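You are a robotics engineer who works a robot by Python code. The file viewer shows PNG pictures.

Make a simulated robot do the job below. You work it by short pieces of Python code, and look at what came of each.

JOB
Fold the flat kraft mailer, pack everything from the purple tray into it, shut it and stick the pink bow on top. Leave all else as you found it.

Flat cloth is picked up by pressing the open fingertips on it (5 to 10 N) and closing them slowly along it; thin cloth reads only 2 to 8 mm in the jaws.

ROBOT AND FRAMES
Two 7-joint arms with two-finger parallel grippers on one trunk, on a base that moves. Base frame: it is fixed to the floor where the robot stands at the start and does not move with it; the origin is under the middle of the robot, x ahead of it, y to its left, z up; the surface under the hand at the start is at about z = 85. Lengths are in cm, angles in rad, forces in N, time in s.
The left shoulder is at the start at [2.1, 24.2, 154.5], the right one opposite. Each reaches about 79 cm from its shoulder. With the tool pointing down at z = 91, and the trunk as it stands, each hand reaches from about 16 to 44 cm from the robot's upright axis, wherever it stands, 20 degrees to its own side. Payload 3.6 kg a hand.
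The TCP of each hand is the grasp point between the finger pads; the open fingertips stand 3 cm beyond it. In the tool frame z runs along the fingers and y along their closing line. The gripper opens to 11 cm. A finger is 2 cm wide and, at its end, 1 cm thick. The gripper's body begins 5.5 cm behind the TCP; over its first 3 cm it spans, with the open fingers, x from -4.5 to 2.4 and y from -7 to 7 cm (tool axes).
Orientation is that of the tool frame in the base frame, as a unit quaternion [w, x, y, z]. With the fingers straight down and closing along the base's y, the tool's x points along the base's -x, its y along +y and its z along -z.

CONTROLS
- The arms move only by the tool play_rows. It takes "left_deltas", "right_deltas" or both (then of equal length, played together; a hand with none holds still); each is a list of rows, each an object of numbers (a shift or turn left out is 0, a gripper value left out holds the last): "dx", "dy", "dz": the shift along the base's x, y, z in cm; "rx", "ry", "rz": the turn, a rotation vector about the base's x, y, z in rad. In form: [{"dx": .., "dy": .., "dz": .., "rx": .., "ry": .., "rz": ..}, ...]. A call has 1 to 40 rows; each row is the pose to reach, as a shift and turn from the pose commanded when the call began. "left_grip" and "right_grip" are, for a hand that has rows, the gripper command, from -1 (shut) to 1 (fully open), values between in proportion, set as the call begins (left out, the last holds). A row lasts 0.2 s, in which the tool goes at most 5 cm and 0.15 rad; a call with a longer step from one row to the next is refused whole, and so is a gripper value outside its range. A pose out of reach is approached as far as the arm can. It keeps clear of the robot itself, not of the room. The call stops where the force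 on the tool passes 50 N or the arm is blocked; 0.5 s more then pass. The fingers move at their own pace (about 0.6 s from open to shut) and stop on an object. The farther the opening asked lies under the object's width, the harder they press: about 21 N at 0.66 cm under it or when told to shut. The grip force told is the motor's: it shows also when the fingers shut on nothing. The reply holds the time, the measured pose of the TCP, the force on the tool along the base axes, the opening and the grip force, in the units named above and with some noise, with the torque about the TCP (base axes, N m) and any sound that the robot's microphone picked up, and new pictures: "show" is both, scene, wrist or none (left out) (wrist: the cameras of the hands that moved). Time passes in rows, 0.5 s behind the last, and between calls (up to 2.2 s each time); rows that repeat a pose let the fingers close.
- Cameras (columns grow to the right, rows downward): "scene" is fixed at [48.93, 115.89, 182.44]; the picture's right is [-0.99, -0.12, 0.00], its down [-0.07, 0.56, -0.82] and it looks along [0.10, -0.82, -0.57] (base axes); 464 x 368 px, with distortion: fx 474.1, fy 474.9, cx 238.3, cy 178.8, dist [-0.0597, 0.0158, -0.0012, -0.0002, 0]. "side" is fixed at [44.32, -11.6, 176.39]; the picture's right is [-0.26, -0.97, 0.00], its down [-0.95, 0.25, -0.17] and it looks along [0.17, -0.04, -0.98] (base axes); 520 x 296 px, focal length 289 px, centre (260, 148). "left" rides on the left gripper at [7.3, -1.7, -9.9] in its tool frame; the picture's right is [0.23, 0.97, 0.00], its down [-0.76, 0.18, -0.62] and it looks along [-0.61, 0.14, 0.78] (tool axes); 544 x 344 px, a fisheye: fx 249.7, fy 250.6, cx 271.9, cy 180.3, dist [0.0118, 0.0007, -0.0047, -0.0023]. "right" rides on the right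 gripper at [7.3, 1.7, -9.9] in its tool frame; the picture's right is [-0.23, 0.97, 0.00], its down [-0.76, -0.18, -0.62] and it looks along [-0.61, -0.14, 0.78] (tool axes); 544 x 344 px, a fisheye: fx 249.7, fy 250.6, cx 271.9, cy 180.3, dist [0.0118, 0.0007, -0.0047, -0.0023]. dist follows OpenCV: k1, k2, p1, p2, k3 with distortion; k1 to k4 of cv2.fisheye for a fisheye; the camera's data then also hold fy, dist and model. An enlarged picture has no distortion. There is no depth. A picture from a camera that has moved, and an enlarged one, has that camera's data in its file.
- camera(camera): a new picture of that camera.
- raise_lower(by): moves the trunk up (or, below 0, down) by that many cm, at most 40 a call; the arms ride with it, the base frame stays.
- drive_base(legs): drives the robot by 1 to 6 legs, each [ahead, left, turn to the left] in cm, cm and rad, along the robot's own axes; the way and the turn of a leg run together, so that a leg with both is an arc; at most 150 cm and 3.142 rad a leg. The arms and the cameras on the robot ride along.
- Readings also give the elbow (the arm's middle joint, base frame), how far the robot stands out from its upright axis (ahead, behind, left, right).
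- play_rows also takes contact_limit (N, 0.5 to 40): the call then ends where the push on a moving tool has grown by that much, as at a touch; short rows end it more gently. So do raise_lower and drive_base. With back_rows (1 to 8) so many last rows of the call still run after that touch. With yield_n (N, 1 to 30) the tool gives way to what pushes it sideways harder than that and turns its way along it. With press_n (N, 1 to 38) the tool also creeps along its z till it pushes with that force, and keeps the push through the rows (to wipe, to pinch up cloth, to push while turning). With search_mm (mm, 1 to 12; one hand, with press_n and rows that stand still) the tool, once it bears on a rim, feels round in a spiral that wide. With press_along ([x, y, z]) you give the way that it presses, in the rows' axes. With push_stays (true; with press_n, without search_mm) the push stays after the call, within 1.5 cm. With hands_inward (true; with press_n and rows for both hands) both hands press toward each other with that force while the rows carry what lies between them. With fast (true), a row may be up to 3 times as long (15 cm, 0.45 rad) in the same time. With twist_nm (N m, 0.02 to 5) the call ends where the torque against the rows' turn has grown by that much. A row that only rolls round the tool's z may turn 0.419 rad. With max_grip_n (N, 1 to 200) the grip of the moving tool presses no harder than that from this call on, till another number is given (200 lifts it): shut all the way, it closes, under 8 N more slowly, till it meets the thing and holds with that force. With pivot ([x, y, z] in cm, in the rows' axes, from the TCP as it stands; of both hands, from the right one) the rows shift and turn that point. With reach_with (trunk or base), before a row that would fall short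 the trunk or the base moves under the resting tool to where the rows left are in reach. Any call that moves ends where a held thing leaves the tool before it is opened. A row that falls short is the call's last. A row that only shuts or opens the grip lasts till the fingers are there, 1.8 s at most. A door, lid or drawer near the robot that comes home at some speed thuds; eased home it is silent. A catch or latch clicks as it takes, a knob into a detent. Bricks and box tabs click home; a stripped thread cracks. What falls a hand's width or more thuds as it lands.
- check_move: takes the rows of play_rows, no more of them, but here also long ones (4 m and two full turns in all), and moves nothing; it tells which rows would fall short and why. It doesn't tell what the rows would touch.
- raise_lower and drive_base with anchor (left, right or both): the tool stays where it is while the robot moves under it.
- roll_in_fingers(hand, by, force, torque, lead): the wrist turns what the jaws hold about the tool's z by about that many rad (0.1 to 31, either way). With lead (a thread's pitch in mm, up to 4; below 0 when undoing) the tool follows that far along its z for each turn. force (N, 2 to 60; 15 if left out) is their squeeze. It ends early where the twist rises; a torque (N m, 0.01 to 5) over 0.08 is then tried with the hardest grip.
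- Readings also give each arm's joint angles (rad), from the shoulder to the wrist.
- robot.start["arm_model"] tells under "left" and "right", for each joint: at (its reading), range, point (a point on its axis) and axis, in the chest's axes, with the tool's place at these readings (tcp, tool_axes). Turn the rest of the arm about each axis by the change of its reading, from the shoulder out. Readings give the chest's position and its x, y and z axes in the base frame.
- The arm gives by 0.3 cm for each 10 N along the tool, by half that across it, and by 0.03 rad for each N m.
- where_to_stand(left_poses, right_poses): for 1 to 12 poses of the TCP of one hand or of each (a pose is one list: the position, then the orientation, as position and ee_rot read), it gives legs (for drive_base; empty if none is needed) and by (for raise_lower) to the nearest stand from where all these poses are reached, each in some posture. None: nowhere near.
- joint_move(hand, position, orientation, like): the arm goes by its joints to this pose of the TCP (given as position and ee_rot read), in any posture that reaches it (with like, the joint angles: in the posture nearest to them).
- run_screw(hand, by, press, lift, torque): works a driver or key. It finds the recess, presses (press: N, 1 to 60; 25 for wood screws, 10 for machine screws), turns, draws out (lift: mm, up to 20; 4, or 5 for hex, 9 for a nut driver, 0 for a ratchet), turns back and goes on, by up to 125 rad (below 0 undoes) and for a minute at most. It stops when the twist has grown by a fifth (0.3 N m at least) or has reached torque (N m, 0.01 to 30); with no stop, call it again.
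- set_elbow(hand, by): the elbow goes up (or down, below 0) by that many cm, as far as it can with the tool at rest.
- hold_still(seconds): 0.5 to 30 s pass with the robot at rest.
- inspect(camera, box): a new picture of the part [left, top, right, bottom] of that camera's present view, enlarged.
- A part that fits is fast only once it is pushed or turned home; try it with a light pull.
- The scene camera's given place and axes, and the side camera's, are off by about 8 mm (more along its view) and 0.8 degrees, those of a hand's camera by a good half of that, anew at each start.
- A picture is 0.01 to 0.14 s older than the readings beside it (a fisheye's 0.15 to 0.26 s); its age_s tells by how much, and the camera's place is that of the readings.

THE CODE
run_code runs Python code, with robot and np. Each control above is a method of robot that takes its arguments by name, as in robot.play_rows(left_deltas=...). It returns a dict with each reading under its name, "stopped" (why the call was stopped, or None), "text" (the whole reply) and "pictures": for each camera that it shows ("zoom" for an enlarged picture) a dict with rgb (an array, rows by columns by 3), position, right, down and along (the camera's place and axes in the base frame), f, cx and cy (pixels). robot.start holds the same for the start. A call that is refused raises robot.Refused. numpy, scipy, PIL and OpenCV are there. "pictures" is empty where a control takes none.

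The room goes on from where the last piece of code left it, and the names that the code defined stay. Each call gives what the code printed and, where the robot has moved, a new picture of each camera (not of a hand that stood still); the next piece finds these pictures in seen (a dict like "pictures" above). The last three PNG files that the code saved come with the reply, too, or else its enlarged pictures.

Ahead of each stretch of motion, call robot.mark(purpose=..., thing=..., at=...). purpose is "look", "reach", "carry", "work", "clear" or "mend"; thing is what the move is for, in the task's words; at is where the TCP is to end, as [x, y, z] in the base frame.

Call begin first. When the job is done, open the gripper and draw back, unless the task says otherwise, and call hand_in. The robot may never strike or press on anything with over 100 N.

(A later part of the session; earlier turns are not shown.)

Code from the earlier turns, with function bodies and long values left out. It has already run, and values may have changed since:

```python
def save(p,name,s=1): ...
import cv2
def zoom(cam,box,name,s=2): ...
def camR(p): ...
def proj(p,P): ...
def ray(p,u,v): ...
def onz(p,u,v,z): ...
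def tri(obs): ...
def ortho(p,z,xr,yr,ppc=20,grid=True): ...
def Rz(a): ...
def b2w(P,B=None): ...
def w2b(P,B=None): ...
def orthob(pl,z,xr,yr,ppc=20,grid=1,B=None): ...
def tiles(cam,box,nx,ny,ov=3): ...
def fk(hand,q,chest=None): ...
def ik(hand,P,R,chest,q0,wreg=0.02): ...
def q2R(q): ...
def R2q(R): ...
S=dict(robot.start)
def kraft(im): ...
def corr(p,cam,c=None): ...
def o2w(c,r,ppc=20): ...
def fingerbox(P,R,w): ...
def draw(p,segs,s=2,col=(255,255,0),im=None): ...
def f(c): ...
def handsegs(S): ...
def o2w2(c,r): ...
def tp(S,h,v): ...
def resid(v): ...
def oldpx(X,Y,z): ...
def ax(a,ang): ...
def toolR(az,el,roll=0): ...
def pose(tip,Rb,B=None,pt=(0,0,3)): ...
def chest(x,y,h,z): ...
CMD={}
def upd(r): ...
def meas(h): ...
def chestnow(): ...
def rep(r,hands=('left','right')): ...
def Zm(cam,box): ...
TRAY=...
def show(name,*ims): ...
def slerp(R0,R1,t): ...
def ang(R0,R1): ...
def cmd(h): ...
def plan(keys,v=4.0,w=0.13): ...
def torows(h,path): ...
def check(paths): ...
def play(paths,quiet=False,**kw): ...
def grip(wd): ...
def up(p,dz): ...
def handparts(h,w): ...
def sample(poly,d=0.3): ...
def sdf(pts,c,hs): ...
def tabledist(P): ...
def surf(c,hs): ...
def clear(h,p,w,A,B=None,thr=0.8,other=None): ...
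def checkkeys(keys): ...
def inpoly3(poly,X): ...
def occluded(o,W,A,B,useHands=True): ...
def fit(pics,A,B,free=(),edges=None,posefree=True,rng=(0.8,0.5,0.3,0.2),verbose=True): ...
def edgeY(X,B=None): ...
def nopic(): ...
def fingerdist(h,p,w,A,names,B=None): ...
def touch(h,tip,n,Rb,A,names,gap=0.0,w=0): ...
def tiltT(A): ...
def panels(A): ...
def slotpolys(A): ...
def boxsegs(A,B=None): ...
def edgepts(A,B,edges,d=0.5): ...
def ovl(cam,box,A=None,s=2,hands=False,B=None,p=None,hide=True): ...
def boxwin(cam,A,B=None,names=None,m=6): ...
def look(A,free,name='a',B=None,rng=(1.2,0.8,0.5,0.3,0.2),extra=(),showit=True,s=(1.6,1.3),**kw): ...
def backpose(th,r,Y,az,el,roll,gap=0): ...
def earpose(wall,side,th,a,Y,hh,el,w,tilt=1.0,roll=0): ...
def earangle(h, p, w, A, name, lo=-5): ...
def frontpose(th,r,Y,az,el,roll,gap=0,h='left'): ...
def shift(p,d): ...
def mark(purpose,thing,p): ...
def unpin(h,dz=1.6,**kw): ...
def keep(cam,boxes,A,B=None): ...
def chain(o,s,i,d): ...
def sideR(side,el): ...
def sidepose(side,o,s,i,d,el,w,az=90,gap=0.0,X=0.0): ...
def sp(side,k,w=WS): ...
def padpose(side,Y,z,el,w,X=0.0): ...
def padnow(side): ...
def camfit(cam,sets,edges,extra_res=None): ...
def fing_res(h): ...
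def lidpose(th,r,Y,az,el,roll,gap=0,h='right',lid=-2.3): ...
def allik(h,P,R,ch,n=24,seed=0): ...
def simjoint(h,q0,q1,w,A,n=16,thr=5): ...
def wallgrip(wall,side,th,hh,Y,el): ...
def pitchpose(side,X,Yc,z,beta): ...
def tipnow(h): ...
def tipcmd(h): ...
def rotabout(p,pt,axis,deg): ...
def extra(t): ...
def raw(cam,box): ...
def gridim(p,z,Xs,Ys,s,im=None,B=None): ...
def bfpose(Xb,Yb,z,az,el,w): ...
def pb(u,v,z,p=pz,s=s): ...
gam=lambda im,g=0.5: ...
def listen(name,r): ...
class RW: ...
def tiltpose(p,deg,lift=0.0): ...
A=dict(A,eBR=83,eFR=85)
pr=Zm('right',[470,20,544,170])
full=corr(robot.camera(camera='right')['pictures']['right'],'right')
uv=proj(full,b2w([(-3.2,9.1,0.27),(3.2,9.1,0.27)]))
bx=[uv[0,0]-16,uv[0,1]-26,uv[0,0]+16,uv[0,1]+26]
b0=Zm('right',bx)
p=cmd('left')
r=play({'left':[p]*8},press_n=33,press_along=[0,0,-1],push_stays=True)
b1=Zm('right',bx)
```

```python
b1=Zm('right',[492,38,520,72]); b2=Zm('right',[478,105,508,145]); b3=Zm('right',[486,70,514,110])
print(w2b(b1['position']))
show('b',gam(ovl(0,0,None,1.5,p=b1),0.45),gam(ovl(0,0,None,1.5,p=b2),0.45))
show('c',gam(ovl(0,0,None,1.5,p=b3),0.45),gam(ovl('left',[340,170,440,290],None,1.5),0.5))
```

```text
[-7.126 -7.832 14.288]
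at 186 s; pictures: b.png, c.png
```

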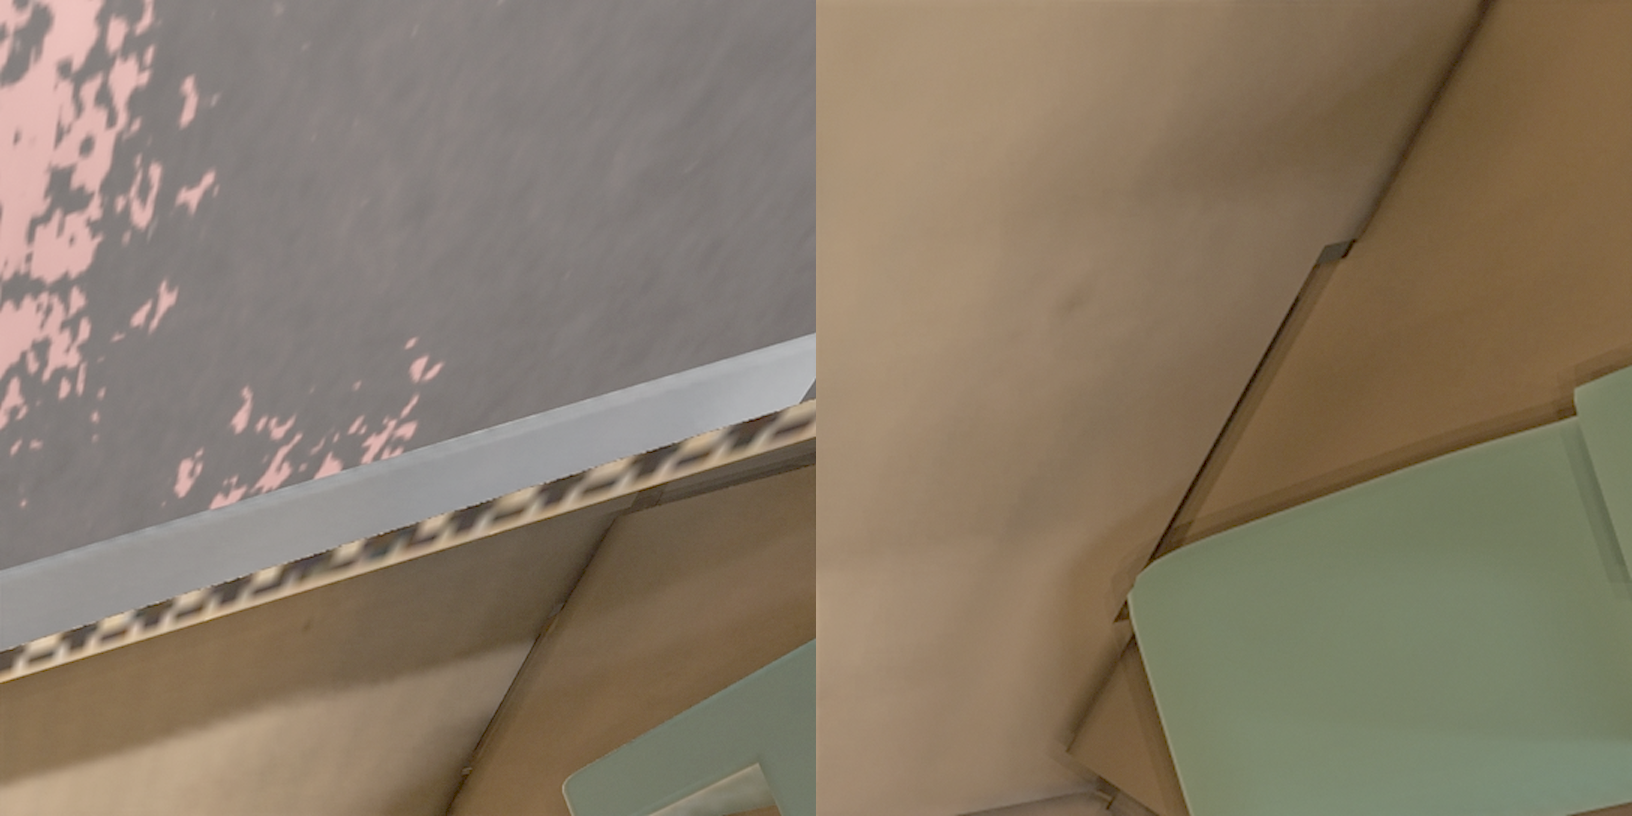

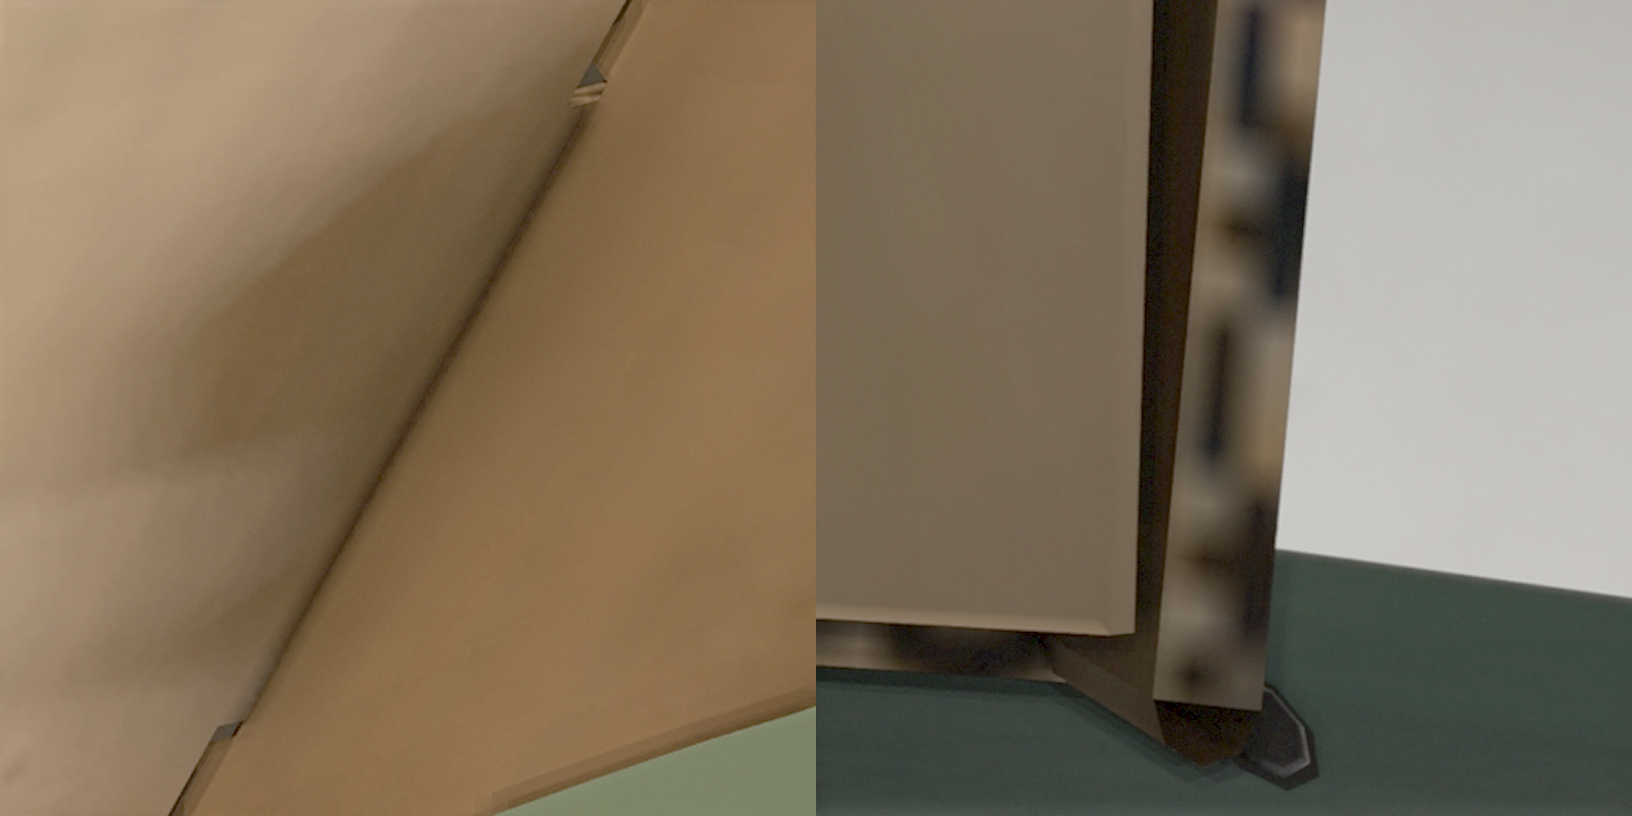

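```python
A.update(oR=90,sR=90,iR=90,oL=92,sL=90,iL=90,F=88,B=91.5,lid=-2.6,tz=0.1); A.pop('tx',None); A.pop('ty',None)
show('a',ovl('side',[215,0,285,70],None,1.6),ovl('side',[215,28,262,68],None,1.6))
show('b',ovl('scene',[225,150,265,215],None,1.8),ovl('scene',[120,150,200,200],None,1.6))
show('c',gam(ovl('right',[195,15,245,65],None,1.5),0.7),gam(ovl('left',[340,0,440,290],None,1.5),0.6))
```

```text
at 186 s; pictures: a.png, b.png, c.png
```

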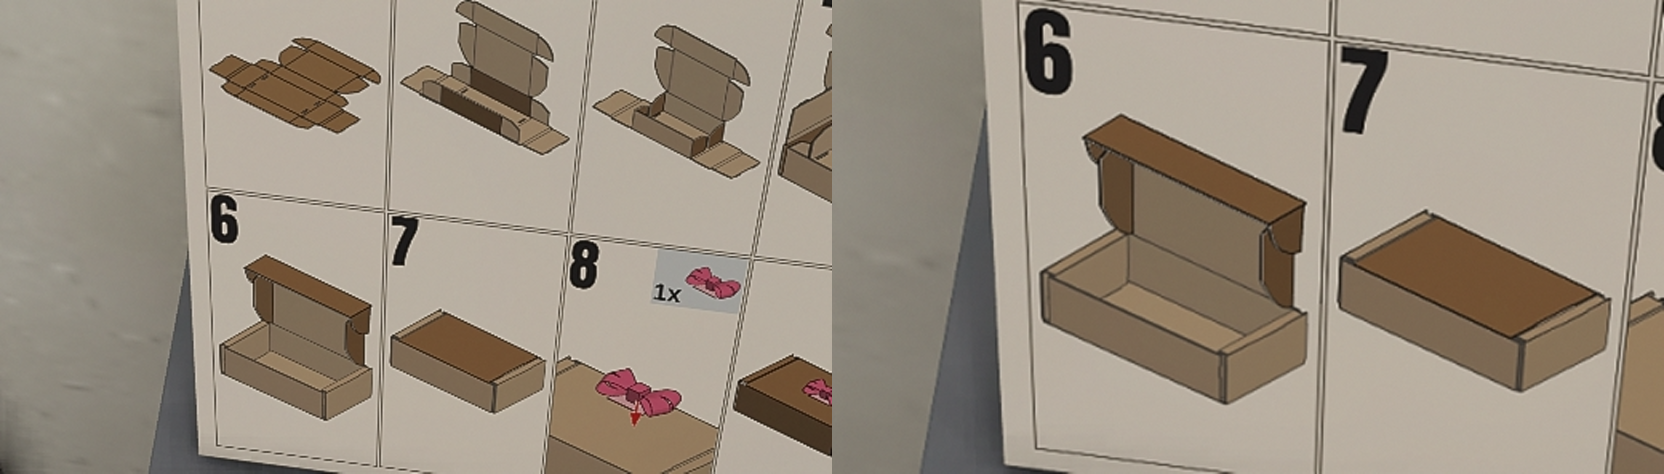

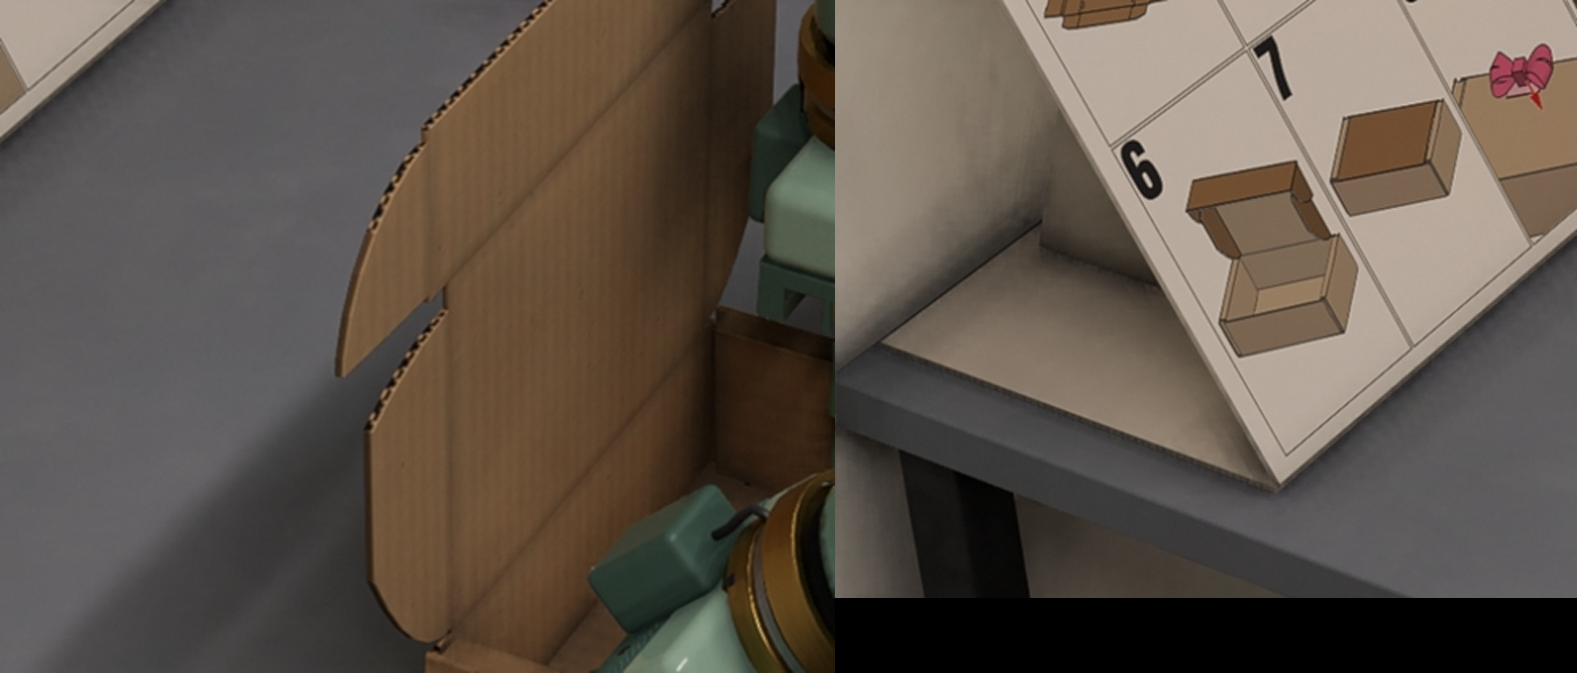

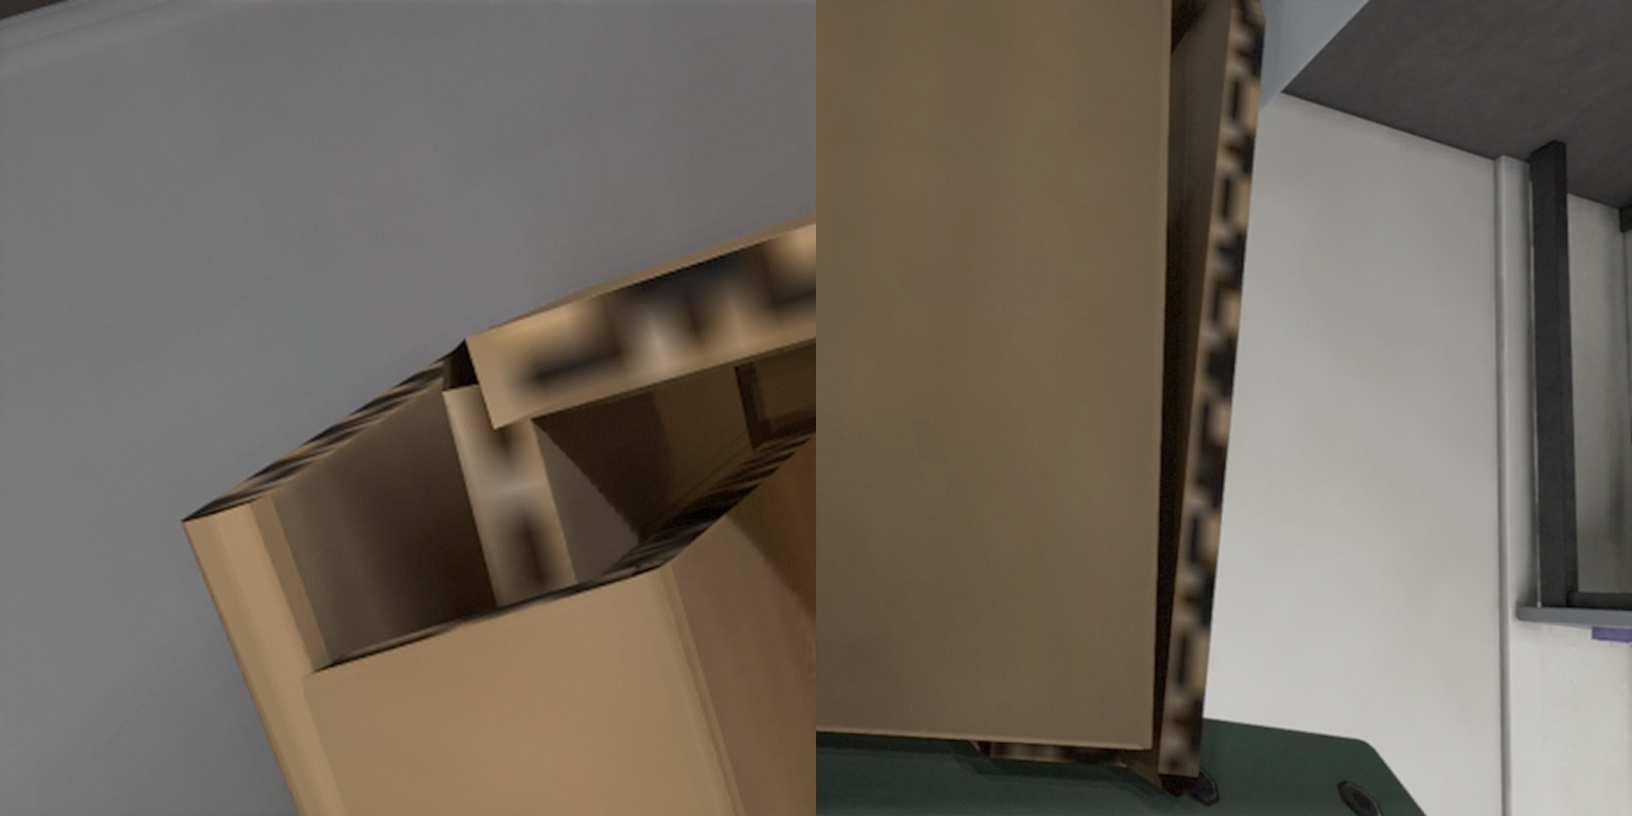

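```python
T1=Zm('side',[355,108,415,168]); T2=Zm('side',[355,164,415,224]); T3=Zm('side',[372,84,414,116])
show('a',ovl(0,0,None,1.6,p=T1),ovl(0,0,None,1.6,p=T2))
print({k:(v['rgb'].shape) for k,v in TRAY.items()})
show('b',*[ovl(0,0,None,1.1,p=TRAY[k]) for k in ('c_a','c_b','c_c')])
show('c',*[ovl(0,0,None,1.4,p=TRAY[k]) for k in ('r_a','r_b')])
```

```text
{'r_a': (544, 544, 3), 'r_b': (544, 544, 3), 's_a': (296, 520, 3), 's_b': (296, 520, 3), 'c_a': (374, 464, 3), 's_c': (296, 520, 3), 'c_b': (374, 464, 3), 'c_c': (374, 464, 3)}
at 186 s; pictures: a.png, b.png, c.png
```

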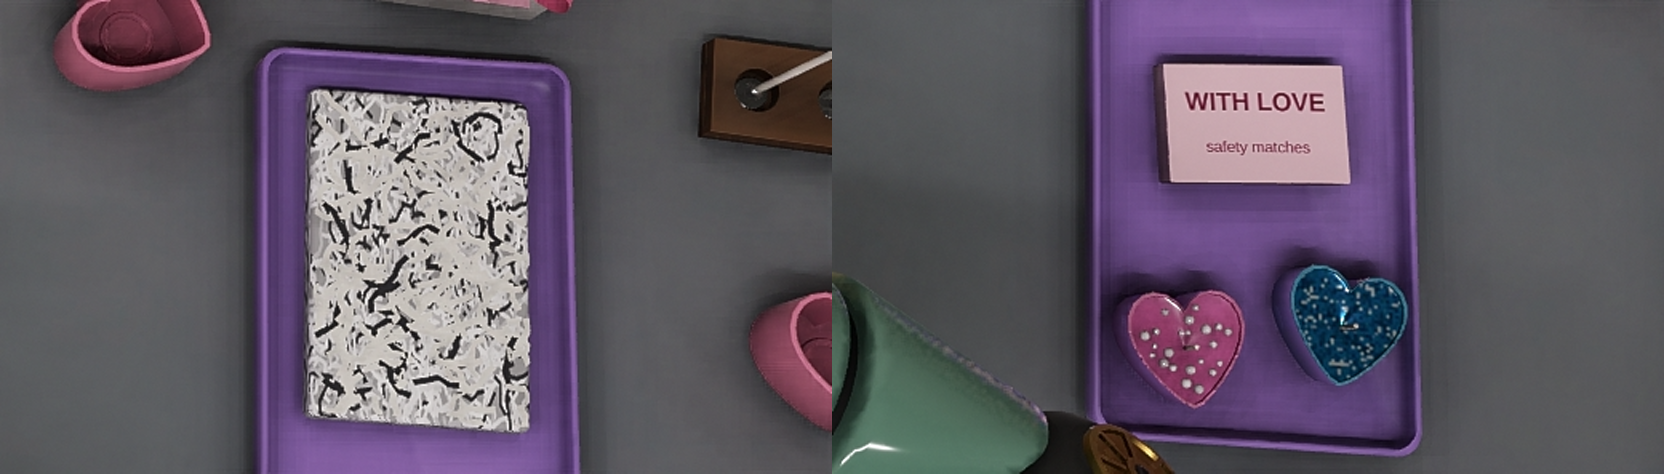

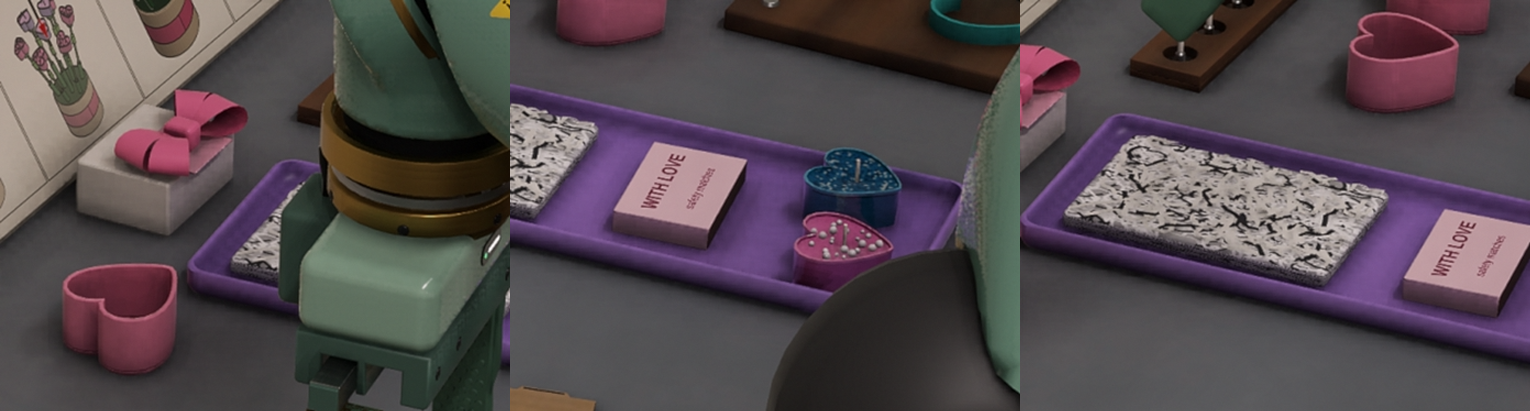

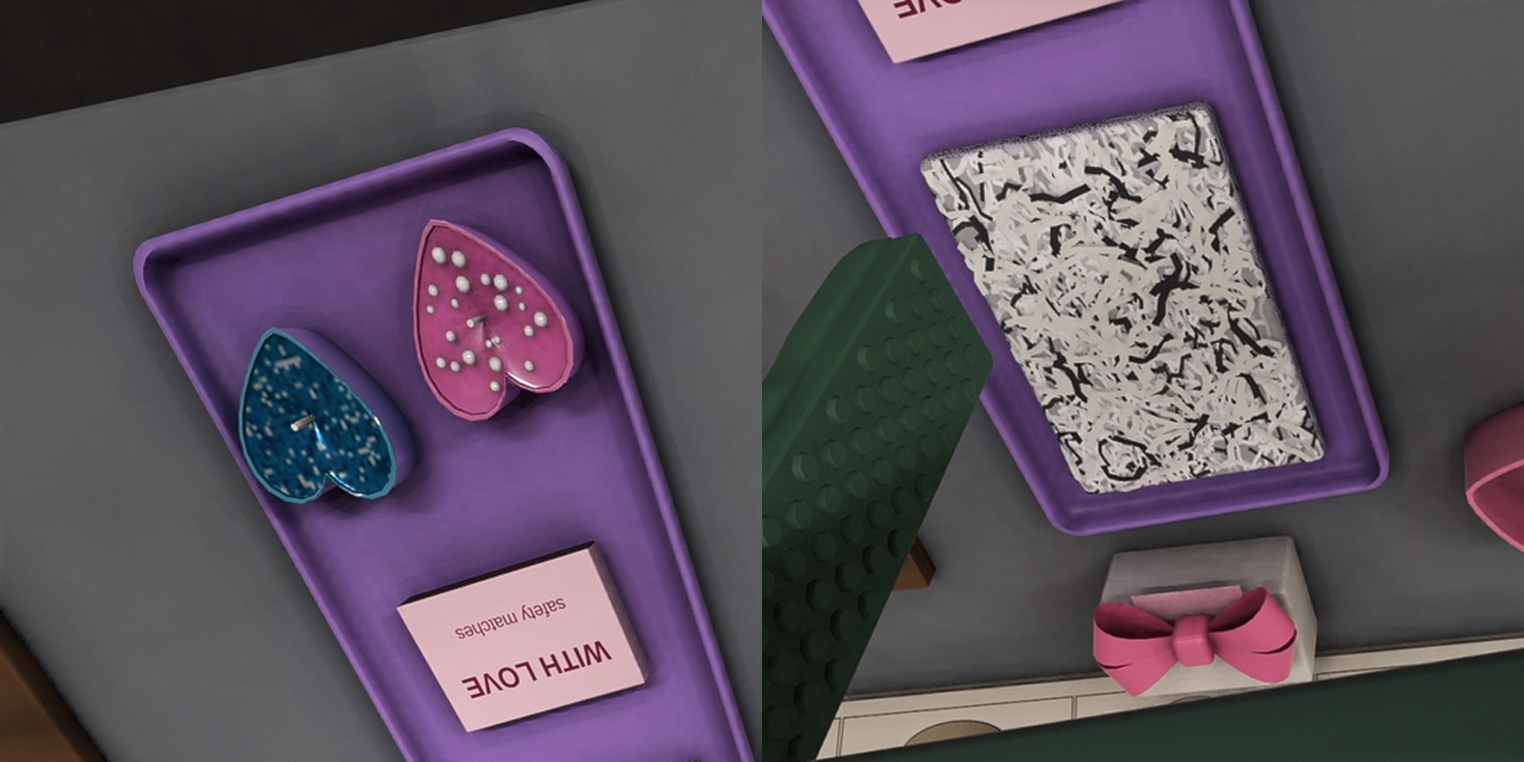

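```python
def ob(p,s,u,v): return (p,(u+.5)/s-.5,(v+.5)/s-.5)
cb,cc,ca,ra,rb=[TRAY[k] for k in('c_b','c_c','c_a','r_a','r_b')]
PT={}
def T(n,*o):
    X,e=tri(list(o)); PT[n]=X; print('%-9s'%n,X.round(2),'h %.2f'%(X[2]-85.15),np.round(e,2))
T('padFL',ob(T1,1.6,312,89),ob(cc,1.1,44,212),ob(rb,1.4,560,460))
T('padFR',ob(T1,1.6,527,103),ob(cc,1.1,116,135),ob(rb,1.4,325,493))
T('padNR',ob(T1,1.6,529,432),ob(cc,1.1,369,191),ob(rb,1.4,159,163))
T('padNL',ob(T1,1.6,310,418),ob(cc,1.1,308,271),ob(rb,1.4,445,108))
T('mFL',ob(T2,1.6,332,65),ob(cb,1.1,104,211),ob(ra,1.4,645,682))
T('mFR',ob(T2,1.6,510,65),ob(cb,1.1,144,143),ob(ra,1.4,468,731))
T('mNR',ob(T2,1.6,519,184),ob(cb,1.1,237,160),ob(ra,1.4,397,607))
T('mNL',ob(T2,1.6,338,182),ob(cb,1.1,199,232),ob(ra,1.4,594,547))
T('pTip',ob(T2,1.6,364,407),ob(cb,1.1,381,250),ob(ra,1.4,432,221))
T('pNotch',ob(T2,1.6,355,305),ob(cb,1.1,310,236),ob(ra,1.4,506,382))
T('bTip',ob(T2,1.6,508,386),ob(cb,1.1,391,186),ob(ra,1.4,272,328))
T('bNotch',ob(T2,1.6,519,283),ob(cb,1.1,318,170),ob(ra,1.4,328,477))
T('trNR',ob(T2,1.6,583,449),ob(ra,1.4,143,250),ob(cb,1.1,448,186))
T('trFL',ob(T1,1.6,266,54),ob(rb,1.4,620,480),ob(cc,1.1,4,222))
T('trFR',ob(T1,1.6,564,66),ob(rb,1.4,303,527),ob(cc,1.1,98,117))
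print(w2b(ra['position']),ra['position'])
show('a',ovl(0,0,None,1.6,p=T3),ovl(0,0,None,1.6,p=Zm('scene',[248,112,276,138])))
show('b',ovl(0,0,None,2.2,p=ca)[100:560,100:620],ovl(0,0,None,3,p=rb)[1100:1560,620:1260])
```

```text
padFL     [ 59.91 -52.57  86.51] h 1.36 [0.07 0.15 0.17]
padFR     [ 57.04 -60.71  86.47] h 1.32 [0.11 0.2  0.1 ]
padNR     [ 44.5  -56.22  86.52] h 1.37 [0.02 0.09 0.07]
padNL     [ 47.25 -48.02  86.68] h 1.53 [0.02 0.1  0.1 ]
mFL       [ 43.72 -47.76  86.66] h 1.51 [0.01 0.09 0.09]
mFR       [ 41.89 -54.5   86.61] h 1.46 [0.04 0.1  0.07]
mNR       [ 37.48 -53.26  86.65] h 1.50 [0.01 0.07 0.07]
mNL       [ 39.37 -46.45  86.59] h 1.44 [0.08 0.11 0.13]
pTip      [ 31.17 -44.43  87.37] h 2.22 [0.02 0.   0.02]
pNotch    [ 34.64 -45.34  87.33] h 2.18 [0.2  0.32 0.13]
bTip      [ 30.54 -49.83  87.63] h 2.48 [0.01 0.06 0.05]
bNotch    [ 33.84 -51.75  87.19] h 2.04 [0.16 0.12 0.04]
trNR      [ 27.49 -52.07  86.56] h 1.41 [0.18 0.2  0.12]
trFL      [ 61.73 -51.24  86.59] h 1.44 [0.11 0.18 0.15]
trFR      [ 58.09 -62.72  86.31] h 1.16 [0.16 0.06 0.22]
[ -2.922 -35.488  33.193] [ 37.137 -34.865 118.343]
at 186 s; pictures: a.png, b.png
```

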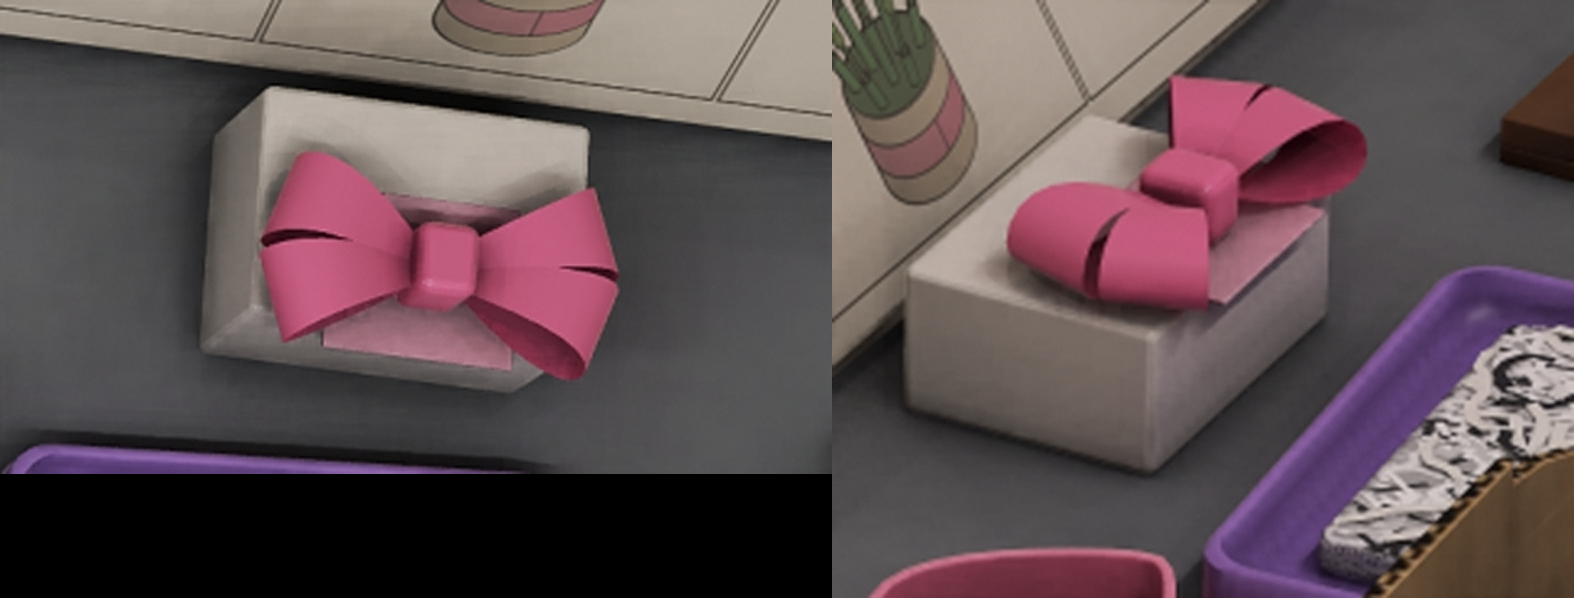

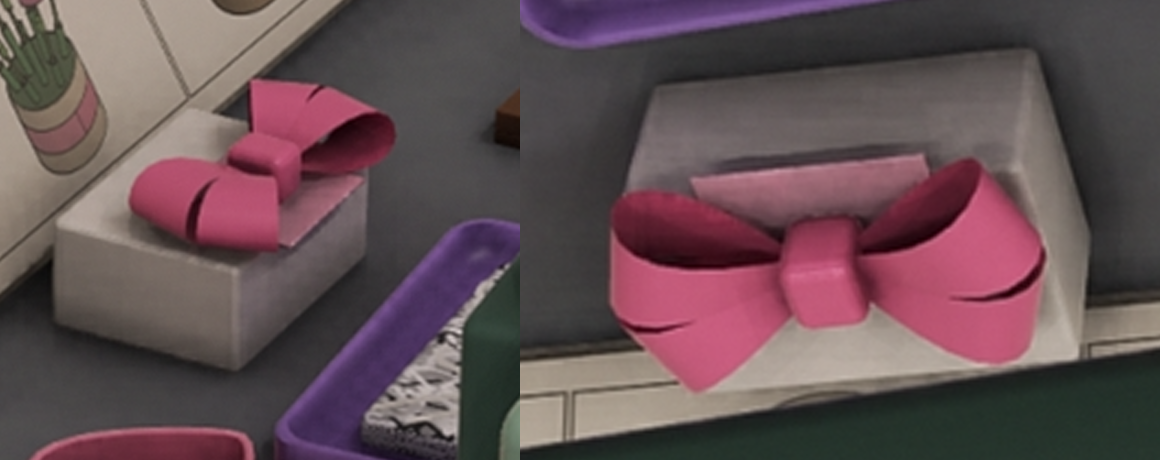

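```python
C3=Zm('scene',[248,112,276,138])
rbo=lambda u,v: ob(rb,3,u-520+620,v+1100)
T('knotTop',ob(T3,1.6,449,252),ob(C3,1.6,1186-832,172),rbo(822,292))
T('cardNL',ob(T3,1.6,323,346),ob(C3,1.6,1224-832,303),rbo(924,154))
T('cardNR',ob(T3,1.6,510,369),ob(C3,1.6,1326-832,210),rbo(693,178))
T('blkFLtop',ob(T3,1.6,268,88),ob(C3,1.6,908-832,266),rbo(1080,358))
T('blkNLtop',ob(T3,1.6,252,310),ob(C3,1.6,1152-832,334),rbo(1018,166))
T('blkNLbot',ob(T3,1.6,203,350),ob(C3,1.6,1150-832,470),rbo(1034,50))
T('blkNRbot',ob(T3,1.6,513,391),ob(C3,1.6,1326-832,319),rbo(659,87))
T('loopL',ob(T3,1.6,263,244),ob(C3,1.6,1093-832,296),rbo(1046,252))
T('loopR',ob(T3,1.6,618,277),ob(C3,1.6,1270-832,88),rbo(620,320))
ch=chestnow()
def downR(yawdeg,pitch=0):
    # tool down, camera on the side opposite to direction yawdeg (world); pitch leans the wrist toward the camera side
    return Rz(np.radians(yawdeg))@ax((0,1,0),-pitch)@np.diag([-1.,1,-1])
def wpose(tip,R): return (np.array(tip,float)-3*R[:,2],R)
padC=np.mean([PT[k] for k in('padFL','padFR','padNR','padNL')],0); mC=np.mean([PT[k] for k in('mFL','mFR','mNR','mNL')],0)
q0=np.array(S['right_joint angles'])
def shiftch(d): return (ch[0]+np.r_[Rz(np.radians(-22.8))[:2,:2]@np.array(d,float),0],ch[1])
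for d in ((0,0),(0,-12),(0,-22),(-5,-25)):
    print('stand shift',d)
    for n,tip,yaw in (('pad',padC,-20),('match',mC,-16),('candle+90',(32.5,-45,86.6),70),('candle-90',(32.5,-45,86.6),-110),('bow',PT['knotTop'],-20),('box+90',b2w((0,d[1],1)),68),('box-90',b2w((0,d[1],1)),-112)):
        q,e=ik('right',*wpose(tip,downR(yaw)),shiftch(d),q0); print('   %-10s'%n,q.round(2),round(e,2))
```

```text
knotTop   [ 63.05 -60.08  89.52] h 4.37 [0.06 0.12 0.08]
cardNL    [ 62.09 -57.45  88.34] h 3.19 [0.01 0.12 0.13]
cardNR    [ 60.55 -61.07  88.4 ] h 3.25 [0.02 0.13 0.12]
blkFLtop  [ 67.86 -58.23  88.33] h 3.18 [0.01 0.12 0.14]
blkNLtop  [ 63.26 -56.36  88.21] h 3.06 [0.04 0.1  0.13]
blkNLbot  [ 63.27 -56.37  85.46] h 0.31 [0.03 0.14 0.15]
blkNRbot  [ 60.63 -62.66  85.38] h 0.23 [0.02 0.21 0.2 ]
loopL     [ 64.44 -56.6   88.94] h 3.79 [0.05 0.26 0.25]
loopR     [ 61.7  -63.25  89.68] h 4.53 [0.05 0.09 0.12]
stand shift (0, 0)
   pad        [ 0.79  0.75 -0.58  1.18  1.54 -1.94  0.8 ] 0.0
   match      [ 0.22  0.86 -0.15  1.76  1.61 -2.12  0.95] 0.0
   candle+90  [-0.19  0.8   0.13  2.13  1.6  -2.21 -0.42] 0.0
   candle-90  [-0.17  0.66  0.2   2.13  1.63 -2.39  2.73] 0.0
   bow        [ 1.3   0.37 -0.27  0.19  0.85 -1.59  0.21] 2.68
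   box+90     [ 0.8  -0.03 -1.18  1.52  1.49 -2.27  0.6 ] 0.0
   box-90     [ 0.24 -0.38 -0.56  1.61  0.63 -2.32  2.98] 3.22
stand shift (0, -12)
   pad        [ 0.81  0.58 -0.67  1.3   1.52 -2.06  1.11] 0.0
   match      [ 0.41  0.75 -0.46  1.88  1.62 -2.23  1.34] 0.0
   candle+90  [ 0.21  0.92 -0.54  2.23  1.57 -2.11  0.04] 0.0
   candle-90  [-0.05  0.19  0.05  2.24  1.5  -2.84  2.98] 1.27
   bow        [ 1.35  0.23 -0.95  0.19  1.45 -1.59  0.46] 1.36
   box+90     [ 0.81 -0.04 -1.18  1.51  1.48 -2.27  0.58] 0.0
   box-90     [ 0.25 -0.38 -0.56  1.6   0.63 -2.32  2.98] 3.19
stand shift (0, -22)
   pad        [ 0.89  0.4  -0.8   1.27  1.49 -2.07  1.29] 0.0
   match      [ 0.59  0.59 -0.73  1.86  1.61 -2.28  1.61] 0.0
   candle+90  [ 0.45  0.66 -0.84  2.19  1.61 -2.34  0.4 ] 0.0
   candle-90  [ 0.01 -0.38  0.01  2.19  0.84 -2.84  2.65] 0.15
   bow        [ 1.37  0.08 -1.13  0.19  1.57 -1.57  0.62] 1.56
   box+90     [ 0.81 -0.04 -1.18  1.5   1.48 -2.26  0.57] 0.0
   box-90     [ 0.26 -0.38 -0.55  1.59  0.64 -2.32  2.98] 3.16
stand shift (-5, -25)
   pad        [ 1.08  0.24 -0.9   0.86  1.43 -1.88  1.1 ] 0.0
   match      [ 0.73  0.46 -0.78  1.62  1.56 -2.24  1.52] 0.0
   candle+90  [ 0.55  0.51 -0.82  1.98  1.63 -2.39  0.35] 0.0
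   candle-90  [ 0.18 -0.36 -0.02  1.98  0.88 -2.84  2.77] 0.0
   bow        [ 1.37  0.04 -1.08  0.19  1.45 -1.43  0.6 ] 5.44
   box+90     [ 0.9  -0.06 -1.14  1.31  1.45 -2.14  0.38] 0.0
   box-90     [ 0.47 -0.38 -0.49  1.37  0.71 -2.28  2.98] 2.35
at 186 s; pictures: 493_zoom.png
```

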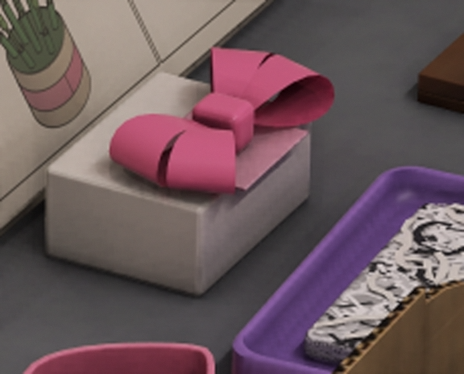

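```python
A,BOX=look(A,('F','B','lid'),showit=False,rng=(0.6,0.5,0.3,0.2))
def wrench(side,X,z,tilt,Y,el=0): return pose((X,side*Y,z),ax((0,1,0),tilt)@sideR(side,el))
CMD['left']=meas('left'); CMD['right']=meas('right')
padC=np.mean([PT[k] for k in('padFL','padFR','padNR','padNL')],0)
padYaw=np.degrees(np.arctan2(*((PT['padFL']+PT['padFR']-PT['padNL']-PT['padNR'])[[1,0]]))); print(padC,padYaw,w2b(padC))
tl=tipnow('left'); tr=tipnow('right')
KL=[pitchpose(1,tl[0]-0.8,9.6,tl[2]+2.8,47),pitchpose(1,-0.8,10.2,10.0,45),pose((1.0,17.5,15.5),slerp(ax((0,1,0),-45)@sideR(1,90),ax((0,1,0),20)@sideR(1,0),0.55)),wrench(1,5.9,20.2,20,18.5)]
Rv=cmd('right')[1]
KRr=[pose((tr[0],-9.8,5.0),sideR(-1,90)),pose((tr[0]-0.3,-11.5,10.0),sideR(-1,90)),pose((1.5,-24,11.5),sideR(-1,90)),wpose(padC+[0,0,6.0],downR(padYaw))]
pp=plan({'left':KL,'right':KRr},v=[1.8,3.2,4.2,4.2],w=0.13); print(len(pp['left'])); check(pp)
for i in range(0,len(pp['left']),1):
    c1=clear('left',pp['left'][i],5.5,A,thr=1.0); c2=clear('right',pp['right'][i],9.4,A,thr=1.0)
    if c1 or c2: print(i,c1,'|',c2)
```

```text
fit o [52.69 -2.88 85.15] yaw -20.96 {'F': np.float64(87.0), 'B': np.float64(92.4), 'lid': np.float64(-3.6)} n [155, 132] med 0.027
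[ 52.175 -54.381  86.544] -19.709680375104323 [ 17.935 -48.284   1.394]
21
left hand would fall short: row 6, 7, 8, 9, 10 (row 6: joint 4 at its end (1 is at the shoulder); short by 1.5 cm and 0.122 rad; another posture of the arm reaches the last pose; with reach_with the robot looks for a place from which the rows are in reach)
0 body/sL 0.99 body/iL 0.99 body/oL 0.99 |
at 186 s; pictures: scene, side, 494_zoom.png, 495_zoom.png
```

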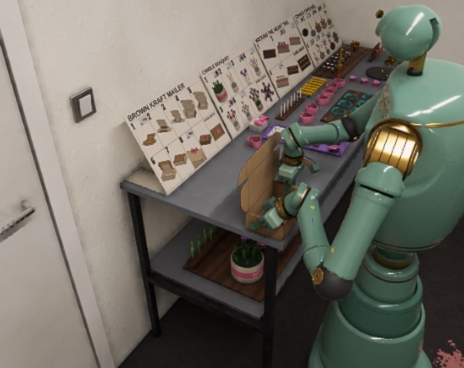

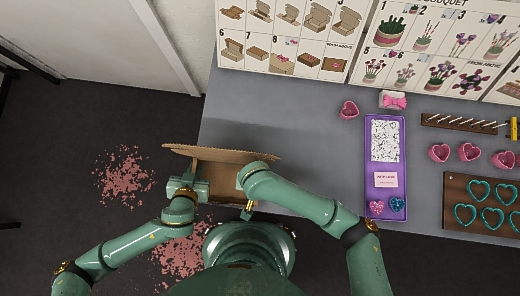

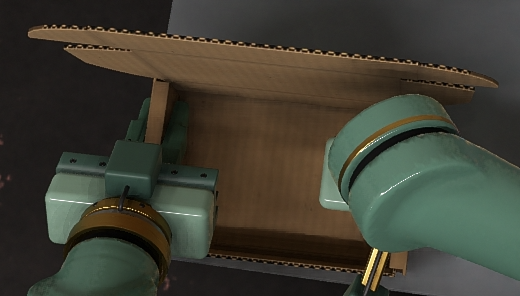

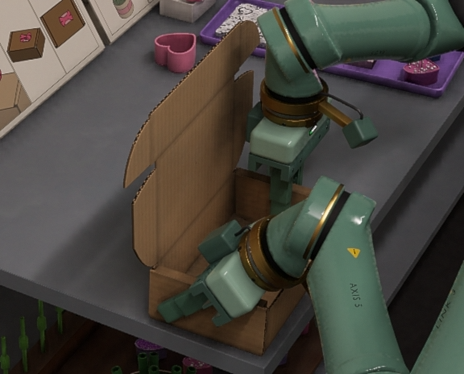

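```python
def mixR(beta,el): return ax((0,1,0),-beta)@sideR(1,el)
KL=[pitchpose(1,tl[0]-0.8,9.6,tl[2]+2.6,44),pose((2.0,10.4,7.8),mixR(33,82)),pose((2.2,17.5,12.5),mixR(8,45)),wrench(1,5.9,20.2,20,18.5)]
pp=plan({'left':KL,'right':KRr},v=[1.8,2.6,4.2,4.2],w=0.13); print(len(pp['left'])); check(pp)
for i in range(0,len(pp['left']),1):
    c1=clear('left',pp['left'][i],5.5,A,thr=1.2); c2=clear('right',pp['right'][i],9.4,A,thr=1.0)
    if c1 or c2: print(i,c1,'|',c2)
q=np.array(S['left_joint angles'])
for p in KL+[wrench(1,5.9,20,20,7.5),wrench(1,3.5,13,-17,7.5),wrench(1,7.3,10,0,12.3),wrench(1,2.8,11.5,0,4.5)]:
    q,e=ik('left',*p,ch,q); print(w2b(p[0]+3*p[1][:,2]).round(1),q.round(2),round(e,2))
print('pinch poses')
for d in ((0,0),(-8,0),(-14,0)):
    q=np.array(S['left_joint angles'])
    for tip,b in (((-1.5,9.9,17),102),((3.5,9.9,17.5),102),((-3,9.9,14.5),95),((-8.3,9.9,9.5),90),((-8.5,9.9,6),92)):
        p=pitchpose(1,*tip,b); q,e=ik('left',*p,shiftch(d),q); _,_,pts=fk('left',q,shiftch(d)); print(d,tip,q.round(2),round(e,2),'elb',w2b(pts[3]).round(0),'wr',w2b(pts[5]).round(0))
print(w2b(ch[0]),w2b([15.87,1.97,85]))
```

```text
19
every row is in reach
0 body/oL 1.09 body/sL 1.10 body/iL 1.10 | 
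[3.4 9.6 4.2] [ 0.23  0.64 -0.87  2.28  0.39 -1.66  1.48] 0.0
[ 2.  10.4  7.8] [ 0.31  0.73 -0.71  2.38  0.92 -1.79  1.45] 0.0
[ 2.2 17.5 12.5] [ 0.35  1.   -0.34  1.91  2.19 -1.56  0.77] 0.0
[ 5.9 18.5 20.2] [ 0.43  0.47  0.14  1.39  2.84 -2.29  1.42] 0.84
[ 5.9  7.5 20. ] [ 0.38  0.26  0.08  1.58  2.58 -2.11  1.41] 0.0
[ 3.5  7.5 13. ] [ 0.3   0.1   0.24  1.49  2.59 -2.41  0.78] 0.0
[ 7.3 12.3 10. ] [ 0.46  0.24  0.17  1.1   2.65 -2.44  0.89] 0.0
[ 2.8  4.5 11.5] [ 0.25  0.07  0.19  1.51  2.49 -2.31  0.97] 0.0
pinch poses
(0, 0) (-1.5, 9.9, 17) [ 0.22  0.83 -1.37  2.26 -1.04 -1.62  2.22] 0.0 elb [-31.  37.  18.] wr [-23.  10.  12.]
(0, 0) (3.5, 9.9, 17.5) [ 0.33  0.8  -1.31  2.2  -0.94 -1.53  2.18] 0.0 elb [-28.  37.  18.] wr [-18.  10.  13.]
(0, 0) (-3, 9.9, 14.5) [ 0.17  0.85 -1.38  2.28 -0.97 -1.62  2.19] 0.0 elb [-32.  37.  19.] wr [-25.  10.  13.]
(0, 0) (-8.3, 9.9, 9.5) [ 0.04  0.84 -1.44  2.2  -1.04 -1.69  2.3 ] 0.0 elb [-35.  37.  18.] wr [-30.  10.  10.]
(0, 0) (-8.5, 9.9, 6) [ 0.03  0.79 -1.44  2.03 -1.1  -1.7   2.43] 0.0 elb [-35.  36.  17.] wr [-30.  10.   5.]
(-8, 0) (-1.5, 9.9, 17) [ 0.36  0.75 -1.26  2.12 -0.93 -1.46  2.17] 0.0 elb [-35.  36.  18.] wr [-23.  10.  12.]
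(-8, 0) (3.5, 9.9, 17.5) [ 0.47  0.71 -1.23  2.02 -0.86 -1.37  2.16] 0.0 elb [-32.  35.  18.] wr [-18.  10.  13.]
(-8, 0) (-3, 9.9, 14.5) [ 0.32  0.77 -1.27  2.16 -0.83 -1.46  2.12] 0.0 elb [-36.  36.  18.] wr [-25.  10.  13.]
(-8, 0) (-8.3, 9.9, 9.5) [ 0.19  0.79 -1.33  2.14 -0.9  -1.53  2.2 ] 0.0 elb [-39.  36.  17.] wr [-30.  10.  10.]
(-8, 0) (-8.5, 9.9, 6) [ 0.18  0.74 -1.35  1.97 -1.   -1.53  2.34] 0.0 elb [-39.  35.  16.] wr [-30.  10.   5.]
(-14, 0) (-1.5, 9.9, 17) [ 0.43  0.67 -1.16  1.98 -0.91 -1.29  2.13] 0.0 elb [-38.  34.  17.] wr [-23.  10.  12.]
(-14, 0) (3.5, 9.9, 17.5) [ 0.54  0.61 -1.14  1.84 -0.87 -1.21  2.13] 0.0 elb [-35.  33.  17.] wr [-18.  10.  13.]
(-14, 0) (-3, 9.9, 14.5) [ 0.39  0.69 -1.16  2.03 -0.79 -1.3   2.06] 0.0 elb [-39.  35.  17.] wr [-25.  10.  13.]
(-14, 0) (-8.3, 9.9, 9.5) [ 0.26  0.72 -1.21  2.04 -0.85 -1.36  2.12] 0.0 elb [-43.  35.  16.] wr [-30.  10.  10.]
(-14, 0) (-8.5, 9.9, 6) [ 0.25  0.67 -1.25  1.88 -0.98 -1.37  2.27] 0.0 elb [-43.  34.  16.] wr [-30.  10.   5.]
[-33.198  -8.477  41.36 ] [-36.122  -8.644  -0.15 ]
at 186 s; pictures: scene, side
```

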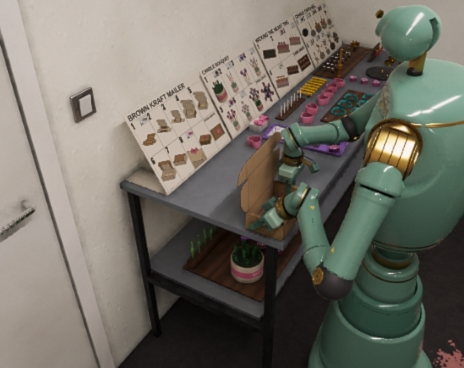

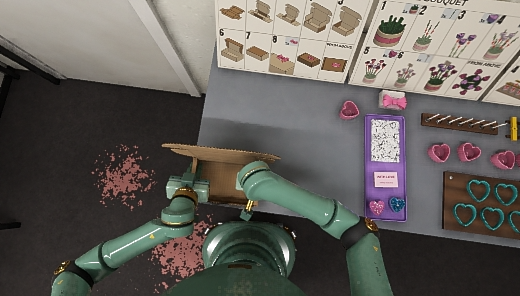

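```python
KL[-1]=wrench(1,5.9,20.0,20,17.8,6)
pp=plan({'left':KL,'right':KRr},v=[1.8,2.6,4.2,4.2],w=0.13); check(pp)
mark('reach','shredded paper pad in the purple tray',KRr[-1])
r=play(pp,left_grip=grip(5.5),right_grip=grip(9.6))
for h in('left','right'): print(h,'offset',(meas(h)[0]-pp[h][-1][0]).round(2)); CMD[h]=meas(h)
A,BOX=look(A,('F','B','lid','oL','oR'),name='a',rng=(0.6,0.5,0.3,0.2))
pr=Zm('right',[130,20,420,260]); im=ovl(0,0,None,1.6,p=pr)
def dots(p,im,Ps,s,col=(0,255,255)):
    for u in (proj(p,np.array(Ps))+0.5)*s-0.5: cv2.circle(im,(int(u[0]),int(u[1])),3,col,1,cv2.LINE_AA)
    return im
show('b',dots(pr,im,list(PT.values()),1.6))
```

```text
every row is in reach
   [cmd reset to measured] left [ 0.25  0.09 -1.32]
   [cmd reset to measured] right [-0.11 -0.17 -1.29]
t 190.3 stopped None []
  left tip(box) [ 6.17 17.97 18.66] F(box) [-0.5 -0.6  0.6] w 5.48 q [ 0.46  0.66 -0.13  1.37  2.86 -2.08  1.18] elb [ 45.  38. 104.]
  right tip(box) [ 17.85 -48.48   6.1 ] F(box) [ 0.2  0.2 -0.2] w 9.57 q [ 0.82  0.77 -0.51  1.27  1.66 -2.16  0.93] elb [ 24. -48. 111.]
left offset [ 0.25  0.09 -1.32]
right offset [-0.11 -0.17 -1.29]
fit o [52.66 -2.97 85.15] yaw -21.08 {'F': np.float64(87.8), 'B': np.float64(92.9), 'lid': np.float64(-4.0), 'oL': np.float64(94.3), 'oR': np.float64(96.2)} n [258, 275] med 0.036
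at 190 s; pictures: scene, right, left, side, a.png, b.png
```

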